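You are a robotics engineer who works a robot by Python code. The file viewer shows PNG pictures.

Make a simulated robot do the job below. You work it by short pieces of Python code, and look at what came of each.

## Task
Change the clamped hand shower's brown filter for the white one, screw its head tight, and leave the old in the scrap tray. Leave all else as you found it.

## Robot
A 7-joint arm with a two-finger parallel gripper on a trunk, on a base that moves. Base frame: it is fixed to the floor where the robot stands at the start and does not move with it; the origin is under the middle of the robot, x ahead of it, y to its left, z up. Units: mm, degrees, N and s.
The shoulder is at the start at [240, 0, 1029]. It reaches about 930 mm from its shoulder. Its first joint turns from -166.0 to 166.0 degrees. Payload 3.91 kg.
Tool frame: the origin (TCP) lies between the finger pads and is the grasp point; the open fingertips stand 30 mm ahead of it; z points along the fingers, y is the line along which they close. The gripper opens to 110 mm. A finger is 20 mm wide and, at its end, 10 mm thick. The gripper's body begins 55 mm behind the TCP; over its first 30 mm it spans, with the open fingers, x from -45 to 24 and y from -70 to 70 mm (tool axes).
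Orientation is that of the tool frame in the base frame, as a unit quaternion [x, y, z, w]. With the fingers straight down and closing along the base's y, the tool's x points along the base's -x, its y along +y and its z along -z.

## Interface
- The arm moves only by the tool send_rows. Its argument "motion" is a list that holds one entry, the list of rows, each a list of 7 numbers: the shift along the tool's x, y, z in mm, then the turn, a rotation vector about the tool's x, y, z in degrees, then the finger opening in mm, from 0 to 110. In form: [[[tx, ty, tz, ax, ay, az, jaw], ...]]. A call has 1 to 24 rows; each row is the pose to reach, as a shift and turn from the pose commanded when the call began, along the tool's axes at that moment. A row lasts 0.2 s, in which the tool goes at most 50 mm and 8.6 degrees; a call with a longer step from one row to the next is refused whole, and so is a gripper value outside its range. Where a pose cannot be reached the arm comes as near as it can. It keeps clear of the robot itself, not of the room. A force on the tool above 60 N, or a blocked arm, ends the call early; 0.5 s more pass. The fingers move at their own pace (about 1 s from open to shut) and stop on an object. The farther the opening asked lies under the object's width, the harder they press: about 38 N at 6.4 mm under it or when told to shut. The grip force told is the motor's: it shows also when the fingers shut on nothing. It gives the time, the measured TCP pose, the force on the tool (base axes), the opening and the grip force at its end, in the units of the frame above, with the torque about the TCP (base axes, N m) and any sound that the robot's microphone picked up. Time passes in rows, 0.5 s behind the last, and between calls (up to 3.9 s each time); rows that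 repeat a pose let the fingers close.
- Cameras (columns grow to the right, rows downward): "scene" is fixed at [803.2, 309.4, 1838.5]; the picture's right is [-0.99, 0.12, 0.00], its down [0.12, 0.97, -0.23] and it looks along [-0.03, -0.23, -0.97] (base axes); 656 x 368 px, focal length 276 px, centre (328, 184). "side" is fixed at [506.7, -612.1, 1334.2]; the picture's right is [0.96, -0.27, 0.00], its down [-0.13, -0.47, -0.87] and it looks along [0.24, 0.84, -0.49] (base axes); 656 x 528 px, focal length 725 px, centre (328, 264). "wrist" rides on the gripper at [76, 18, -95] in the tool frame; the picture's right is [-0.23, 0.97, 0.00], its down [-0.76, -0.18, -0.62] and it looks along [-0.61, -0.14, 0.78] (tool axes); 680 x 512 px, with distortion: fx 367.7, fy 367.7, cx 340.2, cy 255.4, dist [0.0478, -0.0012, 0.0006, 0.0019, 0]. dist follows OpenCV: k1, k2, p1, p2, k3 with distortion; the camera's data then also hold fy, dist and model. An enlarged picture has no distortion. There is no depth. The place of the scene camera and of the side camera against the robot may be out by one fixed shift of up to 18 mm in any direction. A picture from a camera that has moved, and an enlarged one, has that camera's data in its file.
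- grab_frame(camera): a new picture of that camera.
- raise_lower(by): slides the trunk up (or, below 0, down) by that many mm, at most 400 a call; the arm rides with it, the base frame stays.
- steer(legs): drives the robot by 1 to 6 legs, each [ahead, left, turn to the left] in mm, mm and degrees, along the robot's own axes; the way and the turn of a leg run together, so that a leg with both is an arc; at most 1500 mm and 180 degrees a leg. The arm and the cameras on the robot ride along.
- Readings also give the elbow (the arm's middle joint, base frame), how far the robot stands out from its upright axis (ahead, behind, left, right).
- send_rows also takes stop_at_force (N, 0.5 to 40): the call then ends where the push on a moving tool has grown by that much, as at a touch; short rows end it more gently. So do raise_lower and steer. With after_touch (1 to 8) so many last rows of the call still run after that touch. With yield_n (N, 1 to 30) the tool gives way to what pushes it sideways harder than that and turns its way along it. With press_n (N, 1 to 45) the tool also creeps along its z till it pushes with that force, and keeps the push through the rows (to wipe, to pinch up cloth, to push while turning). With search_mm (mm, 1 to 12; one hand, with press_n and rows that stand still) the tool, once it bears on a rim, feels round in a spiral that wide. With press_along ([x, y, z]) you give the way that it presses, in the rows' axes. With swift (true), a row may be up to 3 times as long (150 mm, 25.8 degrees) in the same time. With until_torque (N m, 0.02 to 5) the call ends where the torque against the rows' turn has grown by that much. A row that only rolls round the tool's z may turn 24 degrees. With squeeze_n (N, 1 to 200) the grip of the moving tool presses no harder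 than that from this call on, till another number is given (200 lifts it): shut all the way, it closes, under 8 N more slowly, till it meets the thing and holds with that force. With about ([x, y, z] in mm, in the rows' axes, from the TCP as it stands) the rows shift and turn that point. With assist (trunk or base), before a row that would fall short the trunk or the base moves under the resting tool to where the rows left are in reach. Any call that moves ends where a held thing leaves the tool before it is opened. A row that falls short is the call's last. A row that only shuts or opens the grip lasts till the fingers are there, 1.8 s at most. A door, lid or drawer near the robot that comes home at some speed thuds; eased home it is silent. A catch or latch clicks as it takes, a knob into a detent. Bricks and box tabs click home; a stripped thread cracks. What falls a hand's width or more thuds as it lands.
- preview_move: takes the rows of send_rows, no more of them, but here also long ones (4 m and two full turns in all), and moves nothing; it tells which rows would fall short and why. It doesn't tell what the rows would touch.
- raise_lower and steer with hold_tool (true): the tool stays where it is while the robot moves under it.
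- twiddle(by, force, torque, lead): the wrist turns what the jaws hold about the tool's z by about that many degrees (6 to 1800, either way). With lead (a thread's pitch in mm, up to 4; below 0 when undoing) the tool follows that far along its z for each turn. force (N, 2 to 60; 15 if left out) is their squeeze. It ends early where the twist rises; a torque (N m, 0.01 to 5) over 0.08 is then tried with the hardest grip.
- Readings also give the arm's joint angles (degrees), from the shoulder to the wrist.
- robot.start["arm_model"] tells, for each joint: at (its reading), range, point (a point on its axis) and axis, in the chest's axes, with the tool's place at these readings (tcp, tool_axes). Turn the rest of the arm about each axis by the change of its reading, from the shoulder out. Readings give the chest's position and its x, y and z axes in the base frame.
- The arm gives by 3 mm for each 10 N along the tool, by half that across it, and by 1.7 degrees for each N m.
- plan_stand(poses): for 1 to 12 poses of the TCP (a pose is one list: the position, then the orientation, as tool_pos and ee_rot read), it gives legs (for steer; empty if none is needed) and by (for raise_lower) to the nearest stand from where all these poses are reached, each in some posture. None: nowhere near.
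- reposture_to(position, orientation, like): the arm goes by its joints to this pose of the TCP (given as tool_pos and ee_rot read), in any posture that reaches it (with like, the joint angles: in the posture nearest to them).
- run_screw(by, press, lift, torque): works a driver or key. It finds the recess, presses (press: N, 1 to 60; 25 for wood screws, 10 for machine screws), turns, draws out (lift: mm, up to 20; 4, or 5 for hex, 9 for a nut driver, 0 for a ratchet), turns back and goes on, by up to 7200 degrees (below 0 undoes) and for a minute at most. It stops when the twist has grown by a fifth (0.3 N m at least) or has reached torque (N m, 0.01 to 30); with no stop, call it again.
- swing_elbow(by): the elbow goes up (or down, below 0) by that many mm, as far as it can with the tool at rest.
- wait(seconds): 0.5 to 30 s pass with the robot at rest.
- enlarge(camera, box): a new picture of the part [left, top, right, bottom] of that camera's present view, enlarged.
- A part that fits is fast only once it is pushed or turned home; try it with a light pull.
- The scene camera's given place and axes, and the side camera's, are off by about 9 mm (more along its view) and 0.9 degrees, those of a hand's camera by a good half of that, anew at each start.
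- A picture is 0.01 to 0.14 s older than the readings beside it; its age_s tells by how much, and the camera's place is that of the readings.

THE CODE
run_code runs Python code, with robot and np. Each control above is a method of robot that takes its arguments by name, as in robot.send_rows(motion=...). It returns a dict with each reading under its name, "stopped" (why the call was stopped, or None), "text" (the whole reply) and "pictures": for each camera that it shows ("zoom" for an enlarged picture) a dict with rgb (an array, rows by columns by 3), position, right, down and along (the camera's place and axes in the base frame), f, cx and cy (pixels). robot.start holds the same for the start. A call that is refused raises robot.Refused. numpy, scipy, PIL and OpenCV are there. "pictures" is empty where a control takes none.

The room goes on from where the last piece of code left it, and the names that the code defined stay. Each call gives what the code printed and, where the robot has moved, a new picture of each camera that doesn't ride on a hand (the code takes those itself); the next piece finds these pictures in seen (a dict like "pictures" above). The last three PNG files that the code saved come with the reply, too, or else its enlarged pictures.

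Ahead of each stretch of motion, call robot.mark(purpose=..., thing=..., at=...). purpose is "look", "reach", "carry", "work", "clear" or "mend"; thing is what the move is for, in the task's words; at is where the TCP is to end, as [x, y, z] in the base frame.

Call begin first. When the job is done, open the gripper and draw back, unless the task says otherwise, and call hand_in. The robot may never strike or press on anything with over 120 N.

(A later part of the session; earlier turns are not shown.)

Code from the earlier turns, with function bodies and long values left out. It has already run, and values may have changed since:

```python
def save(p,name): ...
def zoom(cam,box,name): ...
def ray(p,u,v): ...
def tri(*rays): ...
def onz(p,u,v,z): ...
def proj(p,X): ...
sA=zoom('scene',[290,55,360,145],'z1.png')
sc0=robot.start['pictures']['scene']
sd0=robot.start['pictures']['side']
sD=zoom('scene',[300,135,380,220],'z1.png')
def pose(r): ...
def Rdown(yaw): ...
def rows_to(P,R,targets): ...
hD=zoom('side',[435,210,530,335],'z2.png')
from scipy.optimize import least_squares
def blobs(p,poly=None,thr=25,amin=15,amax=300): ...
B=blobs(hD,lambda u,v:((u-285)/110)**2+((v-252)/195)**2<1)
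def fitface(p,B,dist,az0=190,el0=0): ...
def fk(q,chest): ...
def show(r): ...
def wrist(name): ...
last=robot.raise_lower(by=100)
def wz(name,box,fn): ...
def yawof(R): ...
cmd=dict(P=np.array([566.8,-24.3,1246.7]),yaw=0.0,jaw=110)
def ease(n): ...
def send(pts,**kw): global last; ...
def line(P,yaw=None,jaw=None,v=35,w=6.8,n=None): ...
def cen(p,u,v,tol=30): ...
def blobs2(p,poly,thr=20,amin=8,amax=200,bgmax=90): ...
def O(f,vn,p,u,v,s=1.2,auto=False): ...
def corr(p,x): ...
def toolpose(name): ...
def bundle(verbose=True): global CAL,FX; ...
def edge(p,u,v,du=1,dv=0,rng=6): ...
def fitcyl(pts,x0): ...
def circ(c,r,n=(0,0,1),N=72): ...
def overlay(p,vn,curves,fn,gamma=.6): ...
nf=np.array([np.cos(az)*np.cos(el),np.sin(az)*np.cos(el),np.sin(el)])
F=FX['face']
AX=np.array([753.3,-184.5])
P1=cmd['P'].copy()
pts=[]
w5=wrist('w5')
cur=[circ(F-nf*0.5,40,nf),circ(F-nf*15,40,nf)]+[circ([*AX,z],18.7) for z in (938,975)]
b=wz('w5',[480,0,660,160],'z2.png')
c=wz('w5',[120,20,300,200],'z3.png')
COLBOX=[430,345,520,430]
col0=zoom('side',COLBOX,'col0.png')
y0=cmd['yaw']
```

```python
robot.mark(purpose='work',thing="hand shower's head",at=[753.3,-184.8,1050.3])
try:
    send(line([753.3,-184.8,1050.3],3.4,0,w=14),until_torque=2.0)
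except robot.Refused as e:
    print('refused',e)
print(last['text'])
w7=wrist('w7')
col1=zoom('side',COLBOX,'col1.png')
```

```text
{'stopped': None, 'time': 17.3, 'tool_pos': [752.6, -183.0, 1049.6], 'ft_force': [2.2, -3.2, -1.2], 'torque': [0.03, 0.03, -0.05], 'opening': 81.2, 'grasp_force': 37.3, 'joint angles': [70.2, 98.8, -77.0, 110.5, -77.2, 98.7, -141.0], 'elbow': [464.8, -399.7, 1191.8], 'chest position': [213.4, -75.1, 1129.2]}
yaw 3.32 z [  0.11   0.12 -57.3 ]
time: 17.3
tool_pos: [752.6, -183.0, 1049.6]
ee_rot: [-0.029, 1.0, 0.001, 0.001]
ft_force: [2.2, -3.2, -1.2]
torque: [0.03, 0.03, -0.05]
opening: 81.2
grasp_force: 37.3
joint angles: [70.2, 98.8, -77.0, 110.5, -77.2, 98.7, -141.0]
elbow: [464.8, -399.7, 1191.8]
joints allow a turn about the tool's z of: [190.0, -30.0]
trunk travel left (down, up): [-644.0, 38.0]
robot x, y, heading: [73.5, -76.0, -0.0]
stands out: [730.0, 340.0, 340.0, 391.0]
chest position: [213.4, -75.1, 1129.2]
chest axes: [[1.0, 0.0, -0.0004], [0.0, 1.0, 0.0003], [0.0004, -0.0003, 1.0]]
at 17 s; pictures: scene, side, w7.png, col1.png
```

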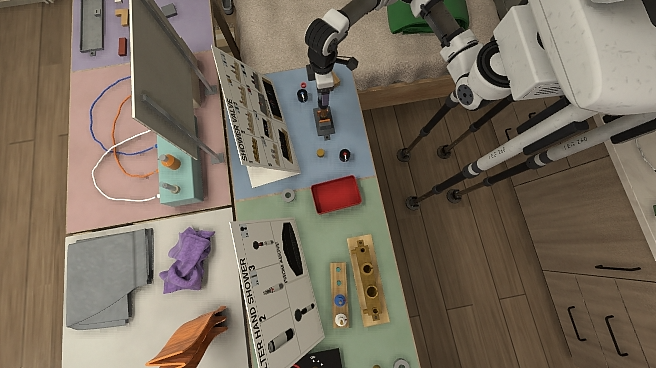

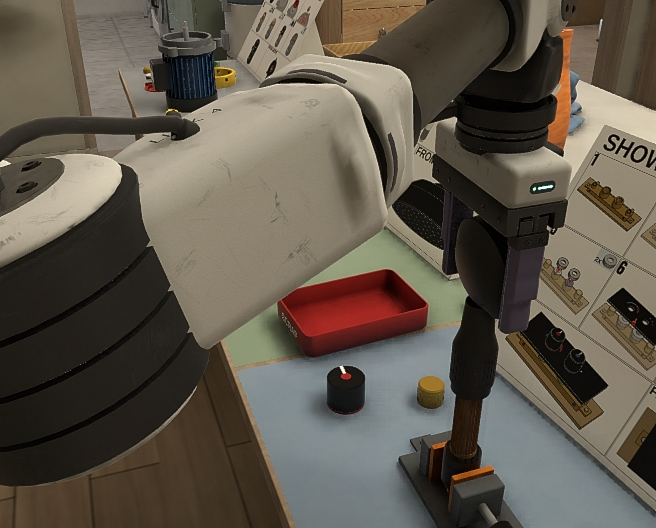

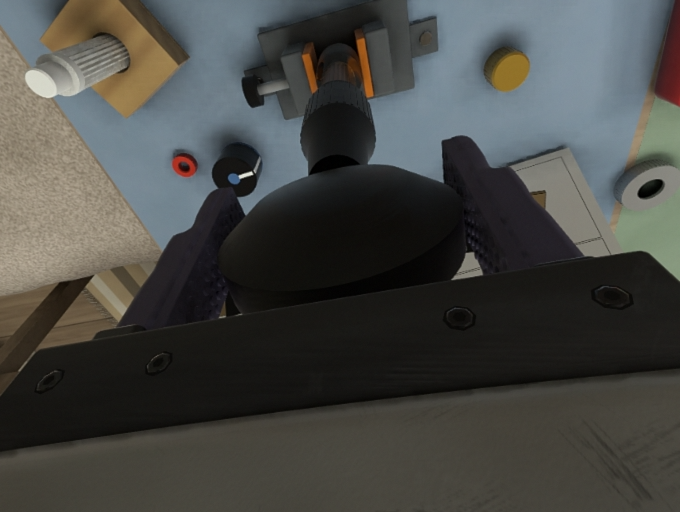

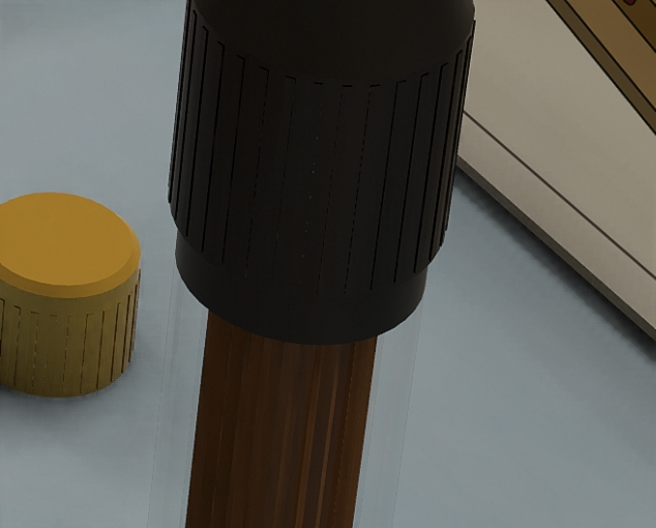

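```python
def rise(p,ref=None):
    ref=col0 if ref is None else ref
    # height of collar's upper rib ends at the left/right silhouettes and the neck cone, by vertical correlation
    A=np.asarray(ref['rgb']).astype(float).mean(2); Bq=np.asarray(p['rgb']).astype(float).mean(2)
    return A,Bq
def regrip(dyaw,P=None,op=100):
    P=cmd['P'] if P is None else np.array(P,float)
    y=cmd['yaw']+dyaw
    pts=[(cmd['P'],cmd['yaw'],op)]+line(P,y,op,w=18.1)+[(P,y,0)]
    return send(pts)
robot.mark(purpose='work',thing="hand shower's head",at=[753.3,-184.8,1052.5])
regrip(-180)
send(line([753.3,-184.8,1052.8],3.4,0,w=16.5),until_torque=1.5)
print(last['text'])
col2=zoom('side',COLBOX,'col2.png')
```

```text
{'stopped': None, 'time': 22.2, 'tool_pos': [751.8, -183.9, 1049.2], 'ft_force': [0.2, 0.0, -0.2], 'torque': [0.03, 0.0, 0.0], 'opening': 81.3, 'grasp_force': 38.0, 'joint angles': [71.7, 107.5, -82.6, 110.3, -70.9, 90.6, 36.7], 'elbow': [455.7, -390.4, 1241.1], 'chest position': [213.1, -74.8, 1129.0]}
yaw -176.79 z [ -0.24   0.22 -57.3 ]
{'stopped': None, 'time': 24.8, 'tool_pos': [753.2, -183.1, 1051.6], 'ft_force': [3.2, -0.6, -1.7], 'torque': [-0.02, 0.0, -0.06], 'opening': 81.3, 'grasp_force': 38.2, 'joint angles': [69.8, 98.0, -76.2, 110.4, -77.8, 99.9, -140.8], 'elbow': [471.3, -398.8, 1188.3], 'chest position': [212.6, -74.6, 1129.8]}
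yaw 3.44 z [  0.24  -0.22 -57.3 ]
time: 24.8
tool_pos: [753.2, -183.1, 1051.6]
ee_rot: [-0.03, 1.0, -0.002, 0.002]
ft_force: [3.2, -0.6, -1.7]
torque: [-0.02, 0.0, -0.06]
opening: 81.3
grasp_force: 38.2
joint angles: [69.8, 98.0, -76.2, 110.4, -77.8, 99.9, -140.8]
elbow: [471.3, -398.8, 1188.3]
joints allow a turn about the tool's z of: [190.0, -30.0]
trunk travel left (down, up): [-644.0, 39.0]
robot x, y, heading: [73.5, -76.0, -0.0]
stands out: [730.0, 340.0, 340.0, 390.0]
chest position: [212.6, -74.6, 1129.8]
chest axes: [[1.0, 0.0, -0.0004], [0.0, 1.0, 0.0001], [0.0004, -0.0001, 1.0]]
at 25 s; pictures: scene, side, col2.png
```

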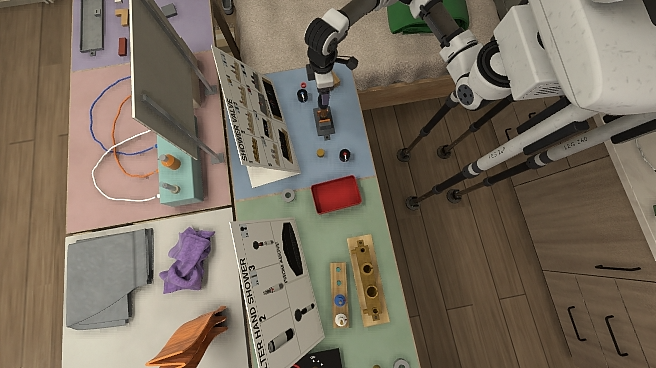

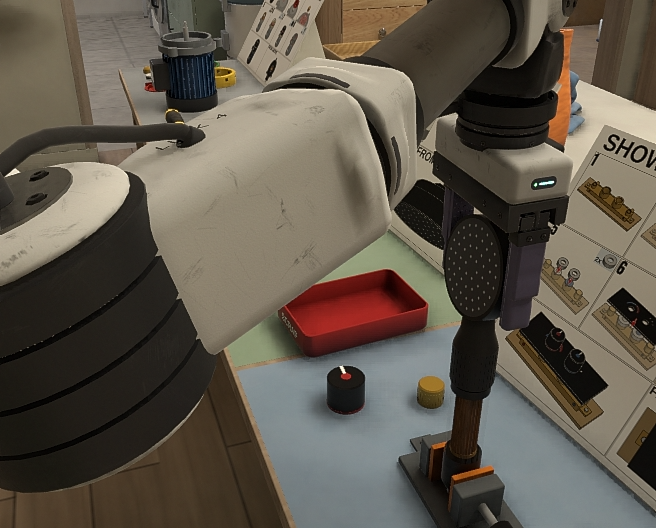

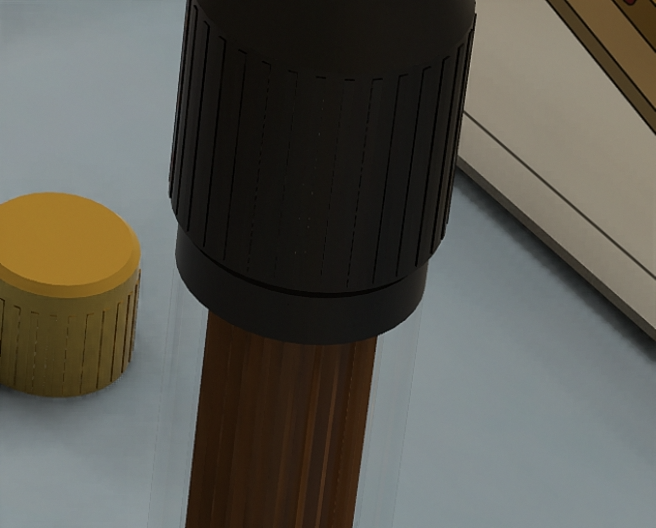

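```python
nh=2
def unscrew_stroke():
    global nh
    z=1049+1.22*nh
    robot.mark(purpose='work',thing="hand shower's head",at=[753.5,-184.8,z+3.4])
    regrip(-180,[753.5,-184.8,z])
    send(line([753.5,-184.8,z+3.4],3.4,0,w=16.5),until_torque=1.5)
    nh+=1
    if 'sound' in last['text'] or 'click' in last['text']: print(last['text'])
    return zoom('side',COLBOX,'col%d.png'%nh)
col3=unscrew_stroke()
```

```text
{'stopped': None, 'time': 29.0, 'tool_pos': [752.8, -183.1, 1051.2], 'ft_force': [-0.4, -0.1, -0.1], 'torque': [-0.04, 0.02, 0.02], 'opening': 81.3, 'grasp_force': 37.7, 'joint angles': [71.9, 110.2, -84.4, 110.3, -69.2, 88.1, 35.8], 'elbow': [452.4, -385.4, 1253.6], 'chest position': [214.0, -76.1, 1129.0]}
yaw -176.79 z [  0.    -0.11 -57.3 ]
{'stopped': None, 'time': 31.6, 'tool_pos': [751.4, -184.4, 1051.7], 'ft_force': [-4.6, 0.5, -3.4], 'torque': [0.0, -0.07, -0.04], 'opening': 81.3, 'grasp_force': 37.4, 'joint angles': [70.1, 99.5, -77.0, 110.1, -76.4, 98.7, -141.4], 'elbow': [467.8, -398.7, 1192.3], 'chest position': [212.0, -75.1, 1128.7]}
yaw 3.55 z [ -0.     0.11 -57.3 ]
at 32 s; pictures: scene, side, col3.png
```

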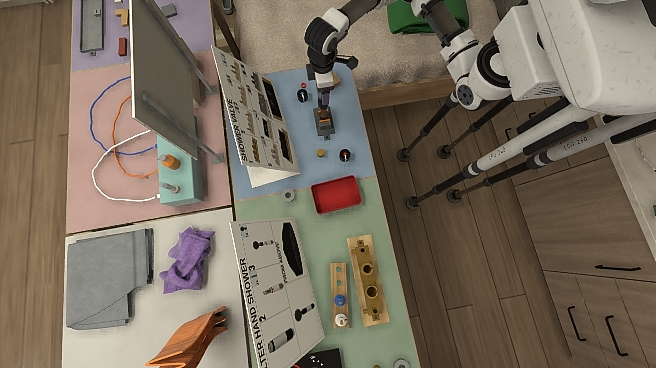

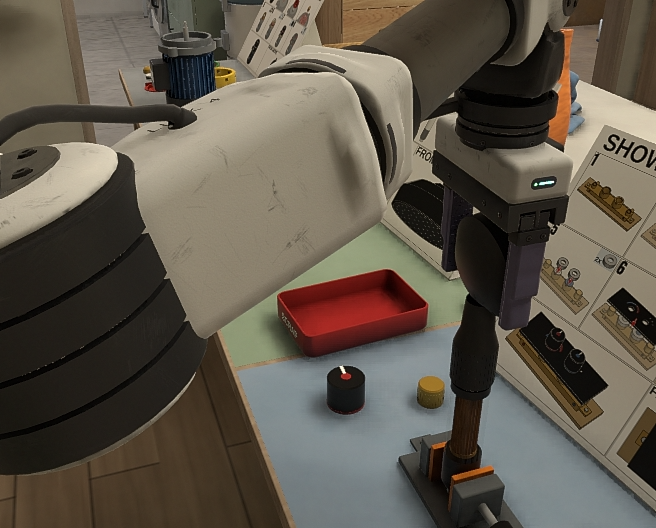

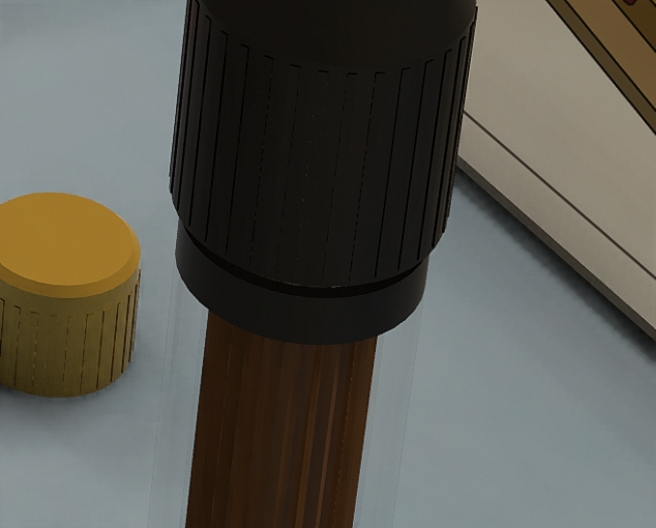

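```python
col4=unscrew_stroke()
```

```text
{'stopped': None, 'time': 36.3, 'tool_pos': [751.0, -184.4, 1051.8], 'ft_force': [0.3, 0.1, 0.4], 'torque': [-0.05, -0.03, 0.03], 'opening': 81.2, 'grasp_force': 38.2, 'joint angles': [71.9, 108.8, -83.2, 110.3, -70.1, 89.6, 36.0], 'elbow': [456.0, -388.5, 1246.0], 'chest position': [212.1, -75.1, 1128.7]}
yaw -176.56 z [  0.11   0.   -57.3 ]
{'stopped': None, 'time': 38.9, 'tool_pos': [751.8, -184.6, 1053.6], 'ft_force': [-1.9, 0.1, -6.0], 'torque': [0.0, -0.02, -0.04], 'opening': 81.2, 'grasp_force': 38.0, 'joint angles': [69.7, 98.3, -75.9, 110.0, -77.1, 100.2, -141.0], 'elbow': [466.8, -394.9, 1187.0], 'chest position': [214.5, -74.6, 1126.6]}
yaw 3.32 z [ -0.11  -0.   -57.3 ]
at 39 s; pictures: scene, side, col4.png
```

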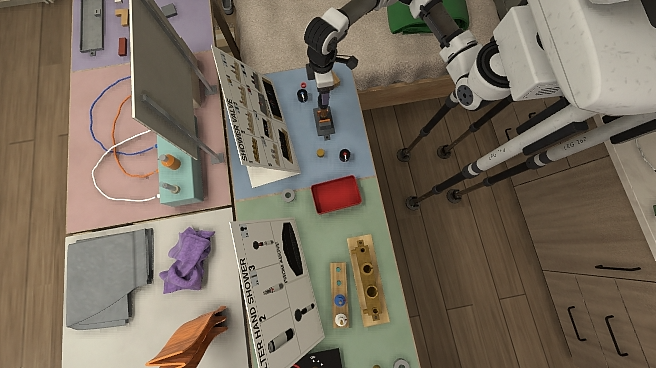

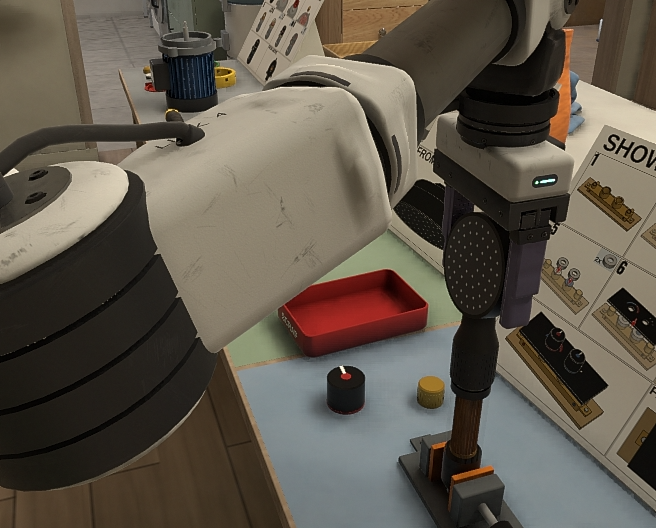

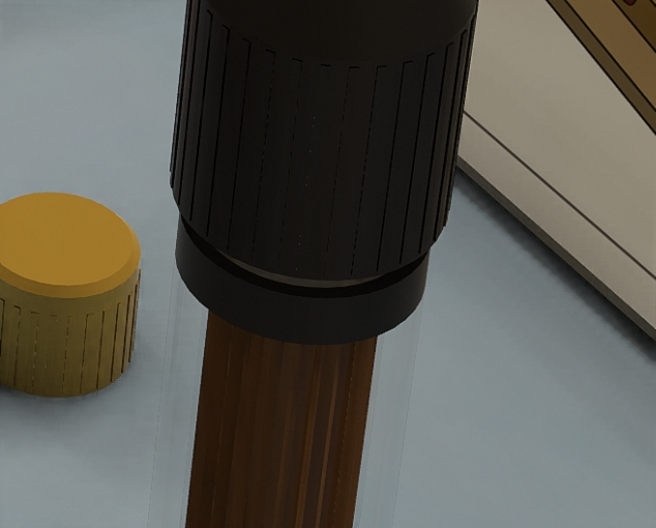

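```python
col5=unscrew_stroke()
```

```text
{'stopped': None, 'time': 43.6, 'tool_pos': [751.5, -184.7, 1054.0], 'ft_force': [-0.4, 0.1, 0.9], 'torque': [-0.01, 0.03, 0.0], 'opening': 81.2, 'grasp_force': 37.6, 'joint angles': [71.7, 108.4, -82.8, 110.0, -70.1, 90.2, 36.1], 'elbow': [456.4, -387.9, 1245.0], 'chest position': [213.2, -75.3, 1128.5]}
yaw -176.56 z [ -0.12   0.11 -57.3 ]
{'stopped': None, 'time': 46.2, 'tool_pos': [751.5, -184.0, 1054.8], 'ft_force': [-1.2, 0.9, -5.6], 'torque': [0.01, -0.03, -0.06], 'opening': 81.2, 'grasp_force': 38.0, 'joint angles': [70.4, 101.0, -77.5, 110.2, -75.4, 97.7, -141.4], 'elbow': [461.4, -398.8, 1205.5], 'chest position': [213.5, -75.4, 1128.0]}
yaw 3.21 z [  0.11   0.   -57.3 ]
at 46 s; pictures: scene, side, col5.png
```

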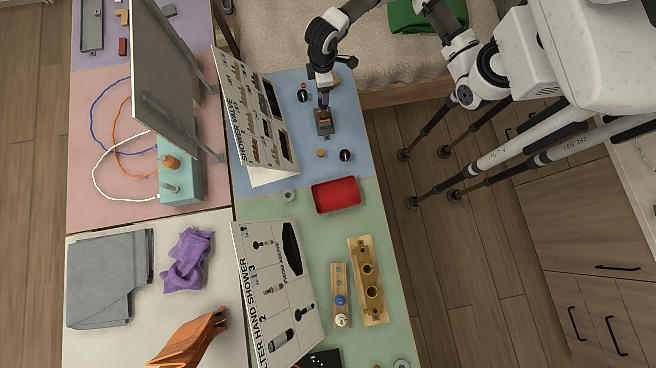

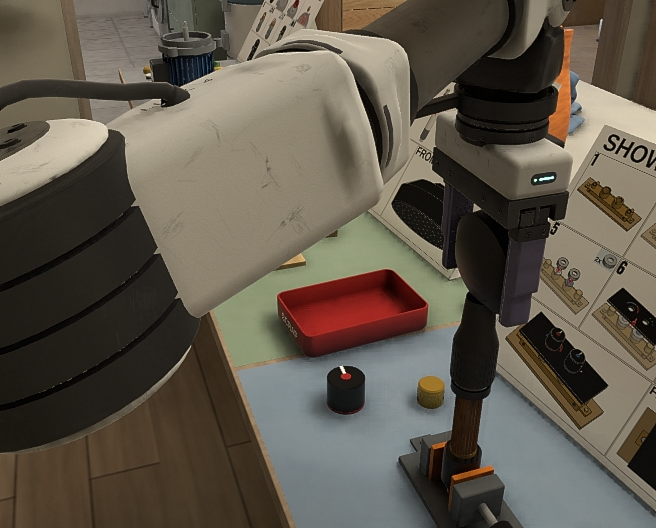

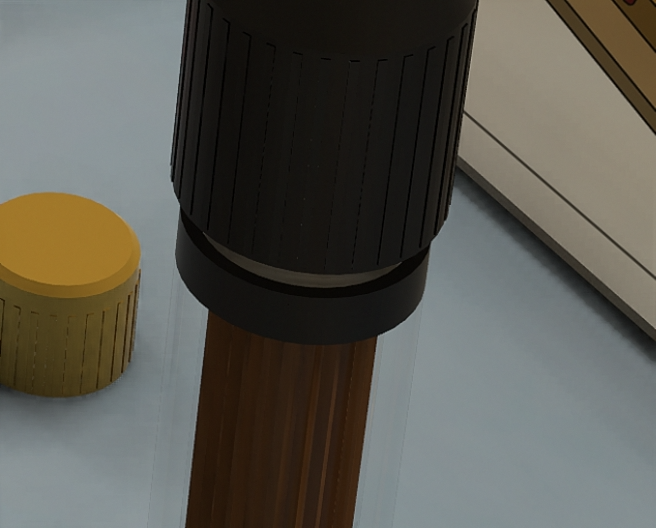

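```python
col6=unscrew_stroke()
```

```text
{'stopped': None, 'time': 50.9, 'tool_pos': [751.9, -184.0, 1054.5], 'ft_force': [0.2, 2.5, -0.9], 'torque': [-0.01, 0.01, 0.02], 'opening': 81.2, 'grasp_force': 37.4, 'joint angles': [71.9, 109.2, -83.2, 109.9, -69.5, 89.6, 35.8], 'elbow': [452.4, -387.6, 1249.9], 'chest position': [213.2, -75.1, 1128.3]}
yaw -176.45 z [ -0.01   0.23 -57.3 ]
{'stopped': None, 'time': 53.6, 'tool_pos': [751.5, -184.3, 1058.3], 'ft_force': [0.8, -0.7, -0.3], 'torque': [-0.01, 0.0, -0.02], 'opening': 81.2, 'grasp_force': 37.7, 'joint angles': [69.7, 98.6, -75.5, 109.9, -77.0, 100.5, -141.1], 'elbow': [469.3, -398.1, 1191.7], 'chest position': [213.0, -75.3, 1128.5]}
yaw 3.55 z [  0.12  -0.23 -57.3 ]
at 54 s; pictures: scene, side, col6.png
```

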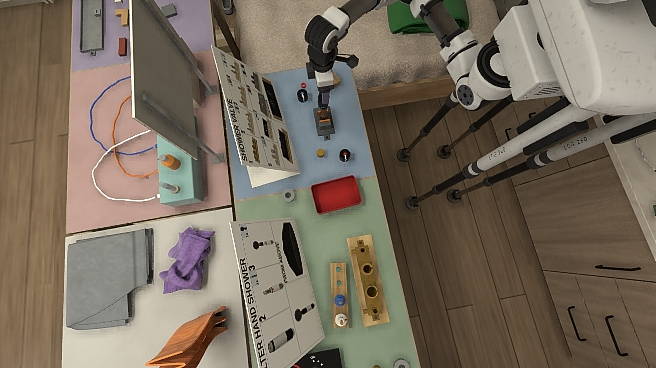

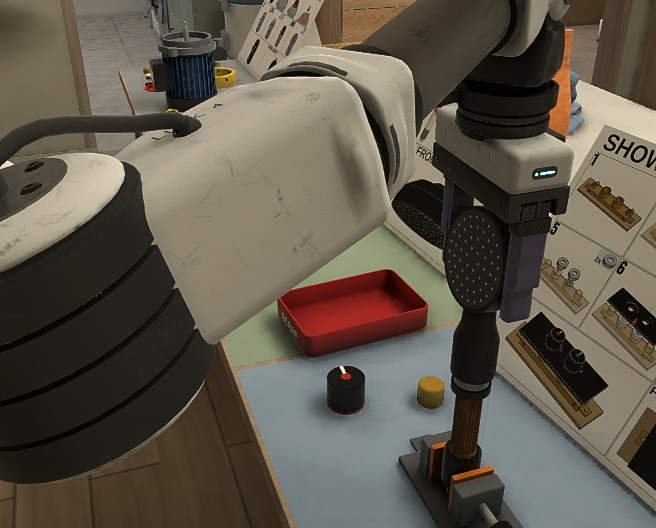

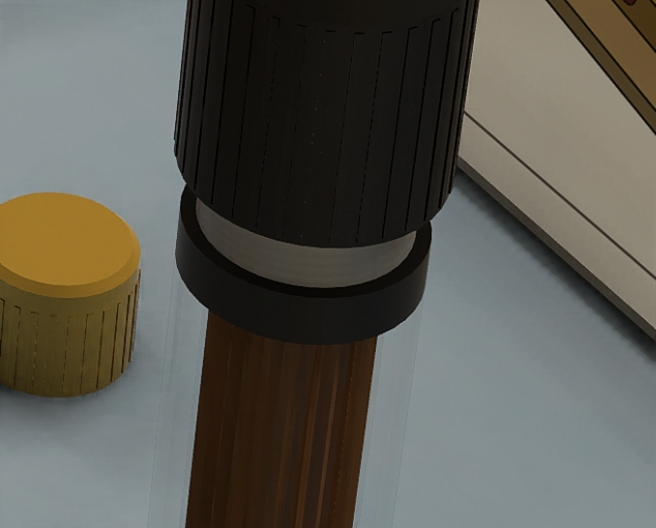

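```python
w8=wrist('w8')
robot.mark(purpose='carry',thing="hand shower's head",at=[753.8,-184.8,1110])
send(line([753.8,-184.8,1110],v=6),stop_at_force=8)
w9=wrist('w9')
s9=zoom('side',[420,300,530,420],'s9.png')
```

```text
{'stopped': None, 'time': 56.1, 'tool_pos': [752.4, -185.4, 1109.6], 'ft_force': [-0.5, 0.2, -0.5], 'torque': [0.03, 0.01, -0.03], 'opening': 81.2, 'grasp_force': 38.1, 'joint angles': [69.9, 105.7, -73.4, 106.2, -70.1, 100.9, -142.8], 'elbow': [465.6, -387.5, 1234.9], 'chest position': [213.2, -75.3, 1128.1]}
yaw 3.32 z [  0.23  -0.11 -57.3 ]
at 56 s; pictures: scene, side, w8.png, w9.png, s9.png
```

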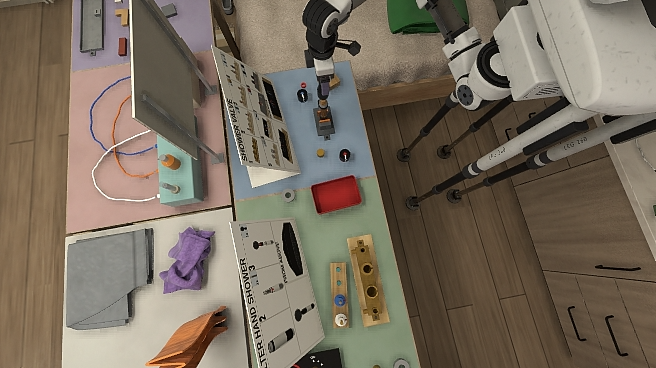

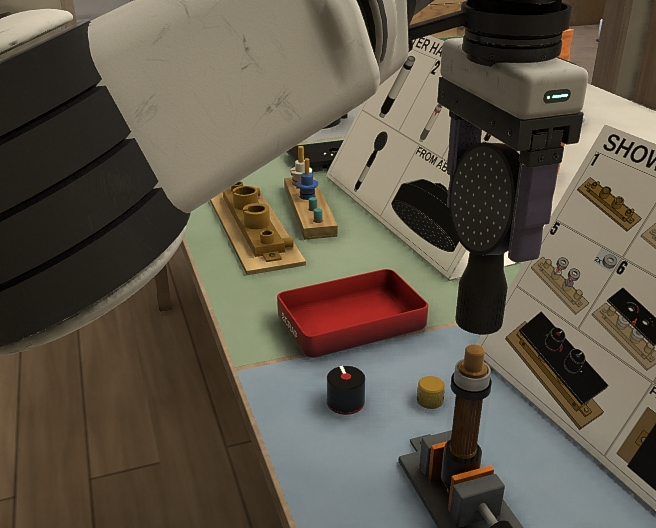

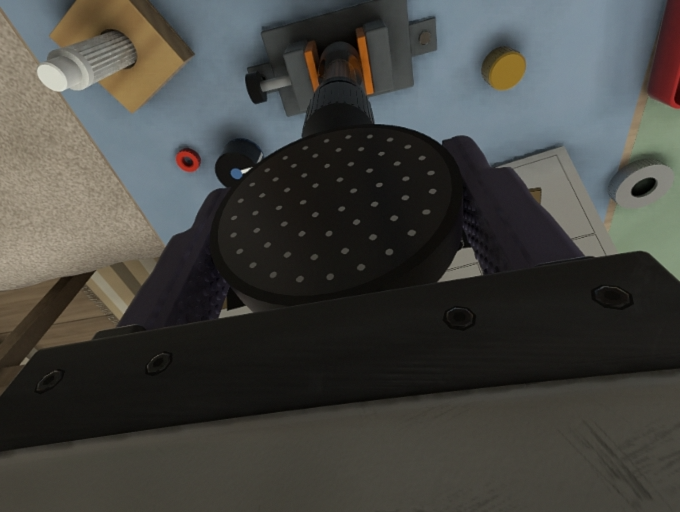

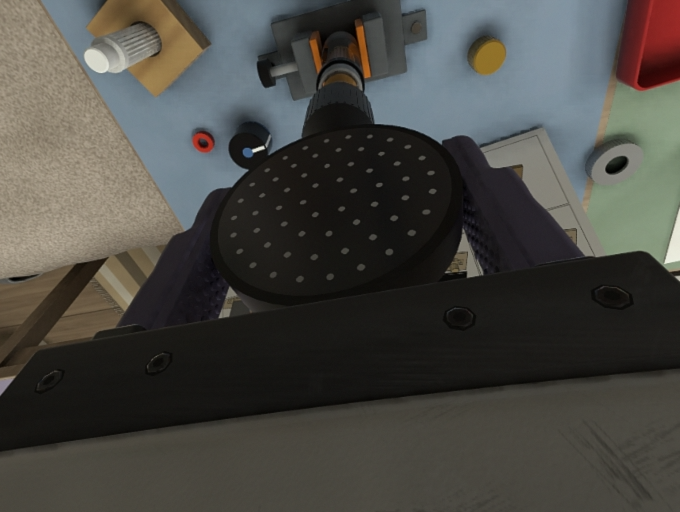

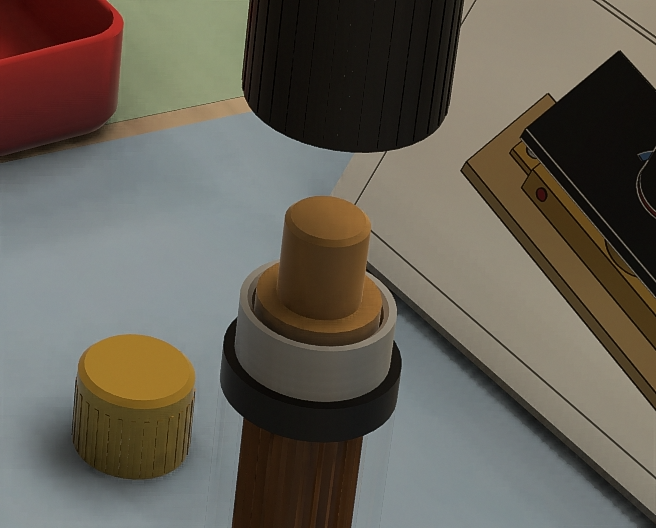

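```python
hz=wz('w9',[200,70,480,320],'z1.png')
nk=wz('w9',[290,20,390,120],'z2.png')
CAL['w9']=CAL['wrist']
def headpose(p,name):
    q=corr(p,CAL['wrist'])
    g=np.asarray(p['rgb']).astype(float).mean(2)
    Bq=blobs2(p,lambda u,v:True,thr=25,amin=20,amax=400,bgmax=50)
    return Bq
g=np.asarray(w9['rgb']).astype(float).mean(2)
B9=blobs2(w9,lambda u,v:(((u-333)*.96-(v-208)*.27)/118)**2+(((u-333)*.27+(v-208)*.96)/74)**2<1,thr=18,amin=5,amax=100,bgmax=50)
print(len(B9))
f9=fitface(corr(w9,CAL['wrist']),B9,115,el0=10); print(f9)
# true scale of ring 3 from the side view
sd_=corr(hD,CAL['side']); dF=np.linalg.norm(F-sd_['position']); r3=25.12*dF/570; print('r3',r3, fitface(sd_,B,dF,el0=10)[0])
d9=115*r3/f9[0][6]; f9=fitface(corr(w9,CAL['wrist']),B9,d9,el0=10); print(f9, toolpose('w9')[0])
def fitcircle(p,vn,uvs,x0,fix=None):
    q=corr(p,CAL[vn])
    def res(x):
        c=proj(q,circ(x[:3],x[3],N=720)); r=[np.min(np.linalg.norm(c-uv,axis=1)) for uv in np.array(uvs,float)]
        return r
    return None
def at_axis(p,vn,u,v,ax=AX):
    o,d=ray(corr(p,CAL[vn]),u,v); t=((ax-o[:2])@d[:2])/(d[:2]@d[:2]); return o+d*t
for nm,uv in dict(stemtop=(328,217),stemL=(285,221),stemR=(372,225),shoulderL=(256,290),shoulderR=(383,298),neckL=(239,298),neckR=(397,312),ringL=(224,343),ringR=(402,362),colL=(243,82),colR=(449,100)).items(): print(nm,at_axis(s9,'side',*uv))
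save(nk,'z2.png')
```

```text
60
(array([184.27,  11.46, 327.51, 196.06,   7.93,  15.76,  24.01,  30.84]), array([ 739.14, -185.19, 1109.66]), np.float64(0.8500139403949619))
r3 25.10343270596035 [183.06  10.03 279.08 251.72   8.41  16.71  25.11  32.67]
(array([184.27,  11.46, 327.51, 196.06,   8.29,  16.47,  25.1 ,  32.25]), array([ 741.66, -185.83, 1105.12]), np.float64(0.8886782217813753)) [ 752.83 -184.96 1109.42]
stemtop [ 753.12 -184.39  968.63]
stemL [ 746.3  -180.6   966.39]
stemR [ 760.15 -188.61  968.33]
shoulderL [ 742.82 -178.76  949.47]
shoulderR [ 763.35 -190.64  952.  ]
neckL [ 740.12 -177.39  947.1 ]
neckR [ 765.8  -192.23  949.33]
ringL [ 738.4  -176.53  935.89]
ringR [ 767.64 -193.45  937.82]
colL [ 736.98 -175.84  996.62]
colR [ 769.08 -194.43  998.75]
at 56 s; pictures: z1.png, z2.png
```

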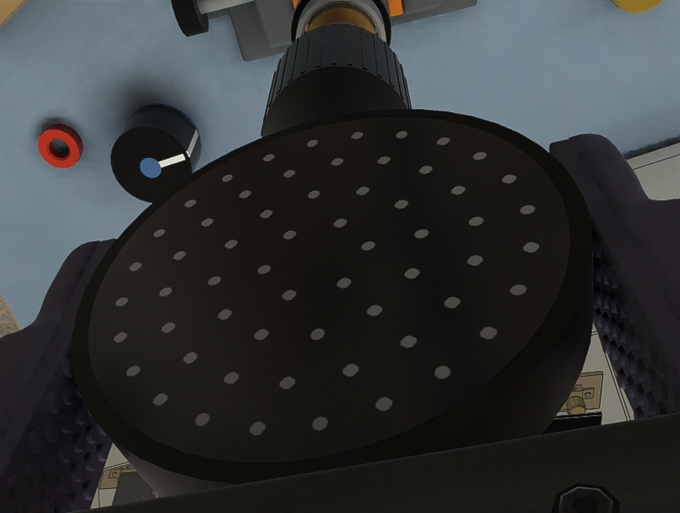

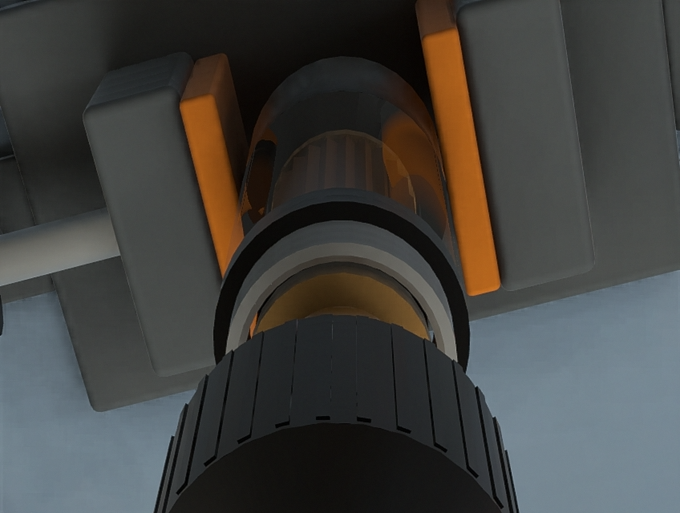

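```python
RR=np.array([8.41,16.71,25.11,32.67])
def facepose(p,vn,C0,az0,el0=10):
    q=corr(p,CAL[vn]); Bq=blobs(p,None,thr=20,amin=12,amax=500)
    D=np.array([ray(q,u,v)[1] for u,v in Bq]); o=q['position']
    def rad(x):
        az,el=np.radians(x[3:]); n=np.array([np.cos(az)*np.cos(el),np.sin(az)*np.cos(el),np.sin(el)])
        X=o+D*(((x[:3]-o)@n)/(D@n))[:,None]; return np.linalg.norm(X-x[:3],axis=1)
    x=np.r_[C0,az0,el0]; keep=rad(x)<38; D=D[keep]
    def res(x):
        r=rad(x); return r-RR[np.argmin(np.abs(r[:,None]-RR),1)]
    s=least_squares(res,x,loss='soft_l1',f_scale=.3); return s.x,len(D),np.sqrt(np.mean(s.fun**2))
fp=facepose(hz,'wrist',[741.5,-185.8,1105.5],183.4); print(fp)
print('collar',fitcyl([('side',s9,247,40),('side',s9,244,70),('side',s9,459,40),('side',s9,452,85),('w9',nk,162,480),('w9',nk,517,490)],[753,-185,19]))
print('ring',fitcyl([('side',s9,222,360),('side',s9,401,375),('w9',nk,214,335),('w9',nk,469,335)],[753,-185,17]))
for nm,(p,vn,u,v) in dict(v1=(sA,'scene',369,319),v2=(sA,'scene',349,209),v3=(sA,'scene',299,332),edge1=(sA,'scene',431,22),edge2=(sA,'scene',508,366),card1=(sD,'scene',158,165),card2=(sA,'scene',80,85)).items(): print(nm,onz(corr(p,CAL[vn]),u,v,800))
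print('card top', tri(ray(corr(sc0,CAL['scene']),243,164),ray(corr(sd0,CAL['side']),606,125)))
```

```text
(array([ 741.69, -185.76, 1105.25,  184.7 ,   10.09]), 60, np.float64(0.03195905997010784))
collar (array([ 753.06, -184.73,   18.76]), array([ 0.09,  0.07,  0.07,  0.02, -0.12, -0.14]))
ring (array([ 753.1 , -184.63,   16.79]), array([ 0.22,  0.14, -0.17, -0.19]))
v1 [ 716.18 -128.79  800.  ]
v2 [ 720.63 -247.56  800.  ]
v3 [ 785.3  -123.93  800.  ]
edge1 [ 609.31 -447.82  800.  ]
edge2 [589.74 -63.94 800.  ]
card1 [868.45  18.39 800.  ]
card2 [ 976.14 -420.18  800.  ]
card top (array([1013.27,   43.8 , 1062.65]), [0.6, 0.6])
at 56 s; pictures: none, as the robot has not moved
```

```python
from scipy.interpolate import BSpline
def curve(ctrl,yaw=None,jaw=None,v=30,w=14,n=None,yawspan=(0,1)):
    yaw=cmd['yaw'] if yaw is None else yaw; jaw=cmd['jaw'] if jaw is None else jaw
    C=np.array([cmd['P']]+[np.array(c,float) for c in ctrl]); k=min(2,len(C)-1)
    t=np.r_[[0]*k,np.linspace(0,1,len(C)-k+1),[1]*k]; sp=BSpline(t,C,k)
    X=sp(np.linspace(0,1,600)); s=np.r_[0,np.cumsum(np.linalg.norm(np.diff(X,axis=0),axis=1))]
    if n is None: n=int(max(3,np.ceil(s[-1]/v),np.ceil(abs(yaw-cmd['yaw'])/w/(yawspan[1]-yawspan[0]))))
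    tt=np.arange(1,n+1)/n; e=0.3*tt+0.7*(3*tt**2-2*tt**3)
    return [(np.array([np.interp(a*s[-1],s,X[:,i]) for i in range(3)]),cmd['yaw']+(yaw-cmd['yaw'])*float(np.clip((a-yawspan[0])/(yawspan[1]-yawspan[0]),0,1)),jaw) for a in e]
HP=np.array([664.,-155.])
robot.mark(purpose='carry',thing="hand shower's head",at=[664,-155,910])
send(curve([[*HP,1115],[*HP,1010],[*HP,919]],v=24))
s10=zoom('side',[280,400,400,520],'s10.png')
w10=wrist('w10')
```

```text
{'stopped': None, 'time': 58.7, 'tool_pos': [663.0, -153.9, 917.7], 'ft_force': [-0.4, -0.1, -1.2], 'torque': [0.03, -0.03, 0.0], 'opening': 81.2, 'grasp_force': 37.7, 'joint angles': [78.5, 93.4, -92.3, 132.0, -89.1, 86.0, -129.9], 'elbow': [420.5, -421.8, 1145.9], 'chest position': [213.2, -75.3, 1128.0]}
yaw 3.32 z [  0.23   0.01 -57.3 ]
at 59 s; pictures: scene, side, s10.png, w10.png
```

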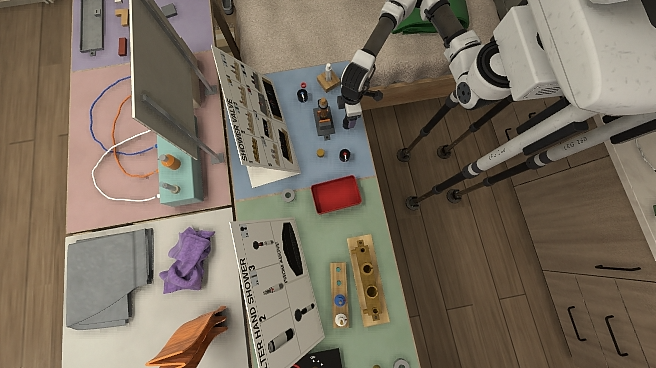

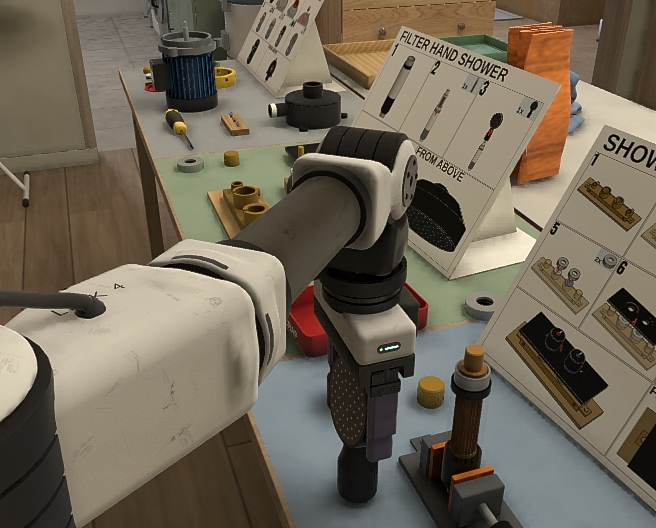

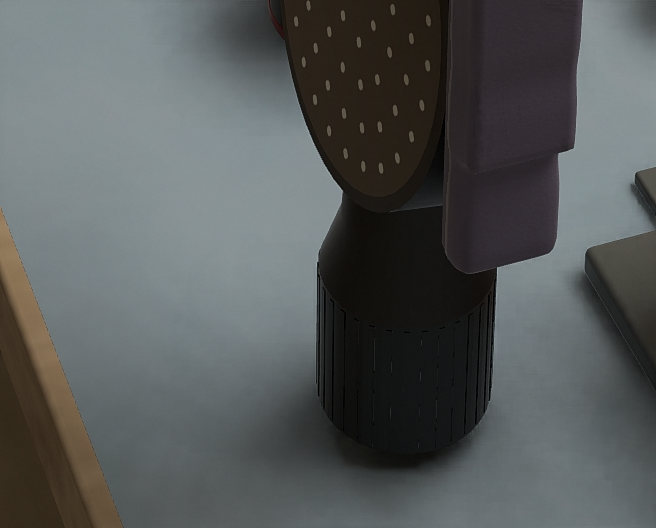

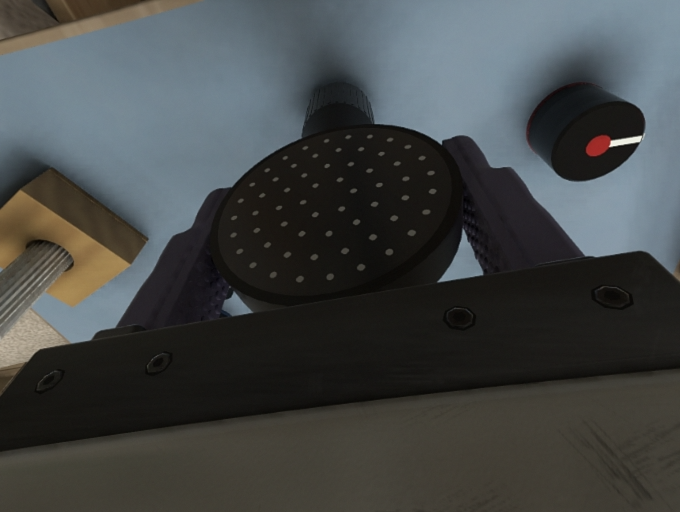

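```python
robot.mark(purpose='carry',thing="hand shower's head",at=[664,-155,910])
send([(np.r_[HP,919-1.2*i],cmd['yaw'],0) for i in range(1,14)],stop_at_force=2.5)
print(last['text'])
s11=zoom('side',[280,400,400,520],'s11.png')
```

```text
{'stopped': "stopped in row 8: the force on the tool changed by as much as was asked; the commanded pose now lies on the row's line, as far along as the tool got", 'time': 60.8, 'tool_pos': [662.7, -153.9, 911.6], 'ft_force': [1.1, 0.3, 0.5], 'torque': [0.0, 0.02, 0.0], 'opening': 81.2, 'grasp_force': 37.7, 'joint angles': [78.3, 93.1, -93.2, 131.9, -90.0, 85.6, -129.8], 'elbow': [420.6, -420.7, 1146.9], 'chest position': [214.5, -75.8, 1127.8]}
yaw 3.32 z [  0.23  -0.11 -57.3 ]
time: 60.8
tool_pos: [662.7, -153.9, 911.6]
ee_rot: [-0.029, 1.0, -0.001, 0.002]
ft_force: [1.1, 0.3, 0.5]
torque: [0.0, 0.02, 0.0]
opening: 81.2
grasp_force: 37.7
joint angles: [78.3, 93.1, -93.2, 131.9, -90.0, 85.6, -129.8]
elbow: [420.6, -420.7, 1146.9]
joints allow a turn about the tool's z of: [300.0, -40.0]
trunk travel left (down, up): [-643.0, 40.0]
robot x, y, heading: [73.5, -76.0, -0.0]
stands out: [640.0, 340.0, 340.0, 413.0]
chest position: [214.5, -75.8, 1127.8]
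chest axes: [[1.0, 0.0, 0.0001], [0.0, 1.0, 0.0], [-0.0001, 0.0, 1.0]]
stopped in row 8: the force on the tool changed by as much as was asked; the commanded pose now lies on the row's line, as far along as the tool got
at 61 s; pictures: scene, side, s11.png
```

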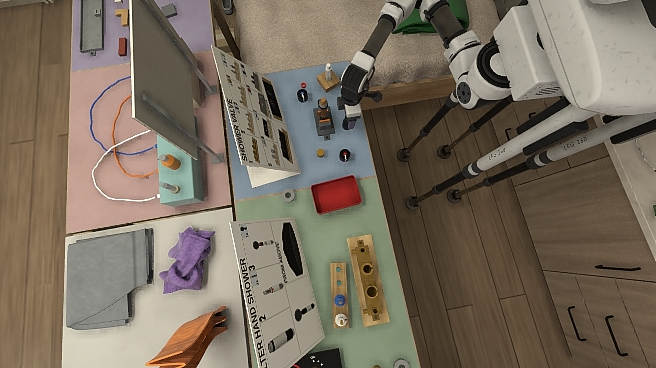

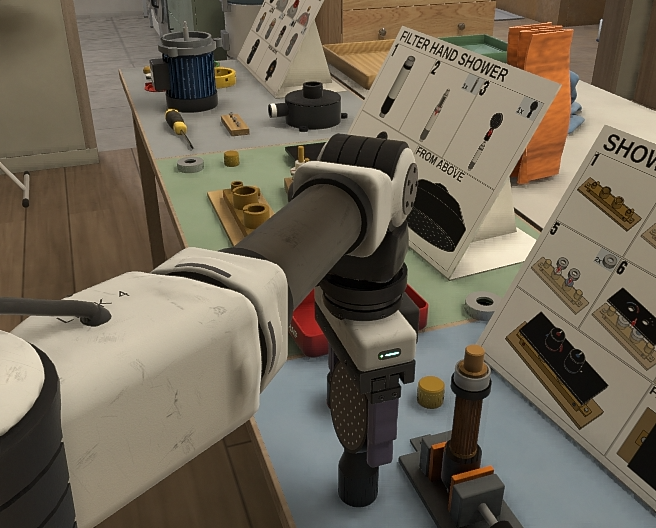

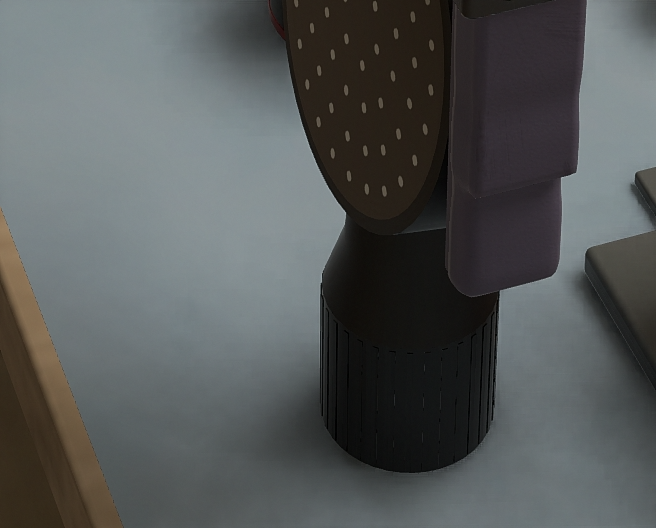

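```python
cmd.update(P=np.r_[HP,911.6],yaw=3.4)
robot.mark(purpose='clear',thing="hand shower's head",at=[664,-155,911.6])
send([(cmd['P'],cmd['yaw'],100)])
s12=zoom('side',[280,400,400,520],'s12.png')
w12=wrist('w12')
hz12=wz('w12',[200,70,480,320],'z1.png')
print(facepose(hz12,'wrist',[652,-155.8,907],184.4), toolpose('w12')[0])
```

```text
{'stopped': None, 'time': 61.6, 'tool_pos': [662.7, -153.9, 911.6], 'ft_force': [1.1, -0.1, 0.4], 'torque': [0.01, 0.0, -0.02], 'opening': 100.0, 'grasp_force': 0.0, 'joint angles': [78.3, 93.1, -93.2, 131.9, -90.0, 85.6, -129.8], 'elbow': [420.6, -420.7, 1146.9], 'chest position': [214.6, -75.8, 1127.9]}
yaw 3.32 z [  0.23  -0.11 -57.3 ]
(array([ 652.7 , -155.43,  907.62,  184.65,   10.  ]), 60, np.float64(0.03235155344806016)) [ 663.43 -154.11  911.57]
at 62 s; pictures: scene, side, s12.png, w12.png, z1.png
```

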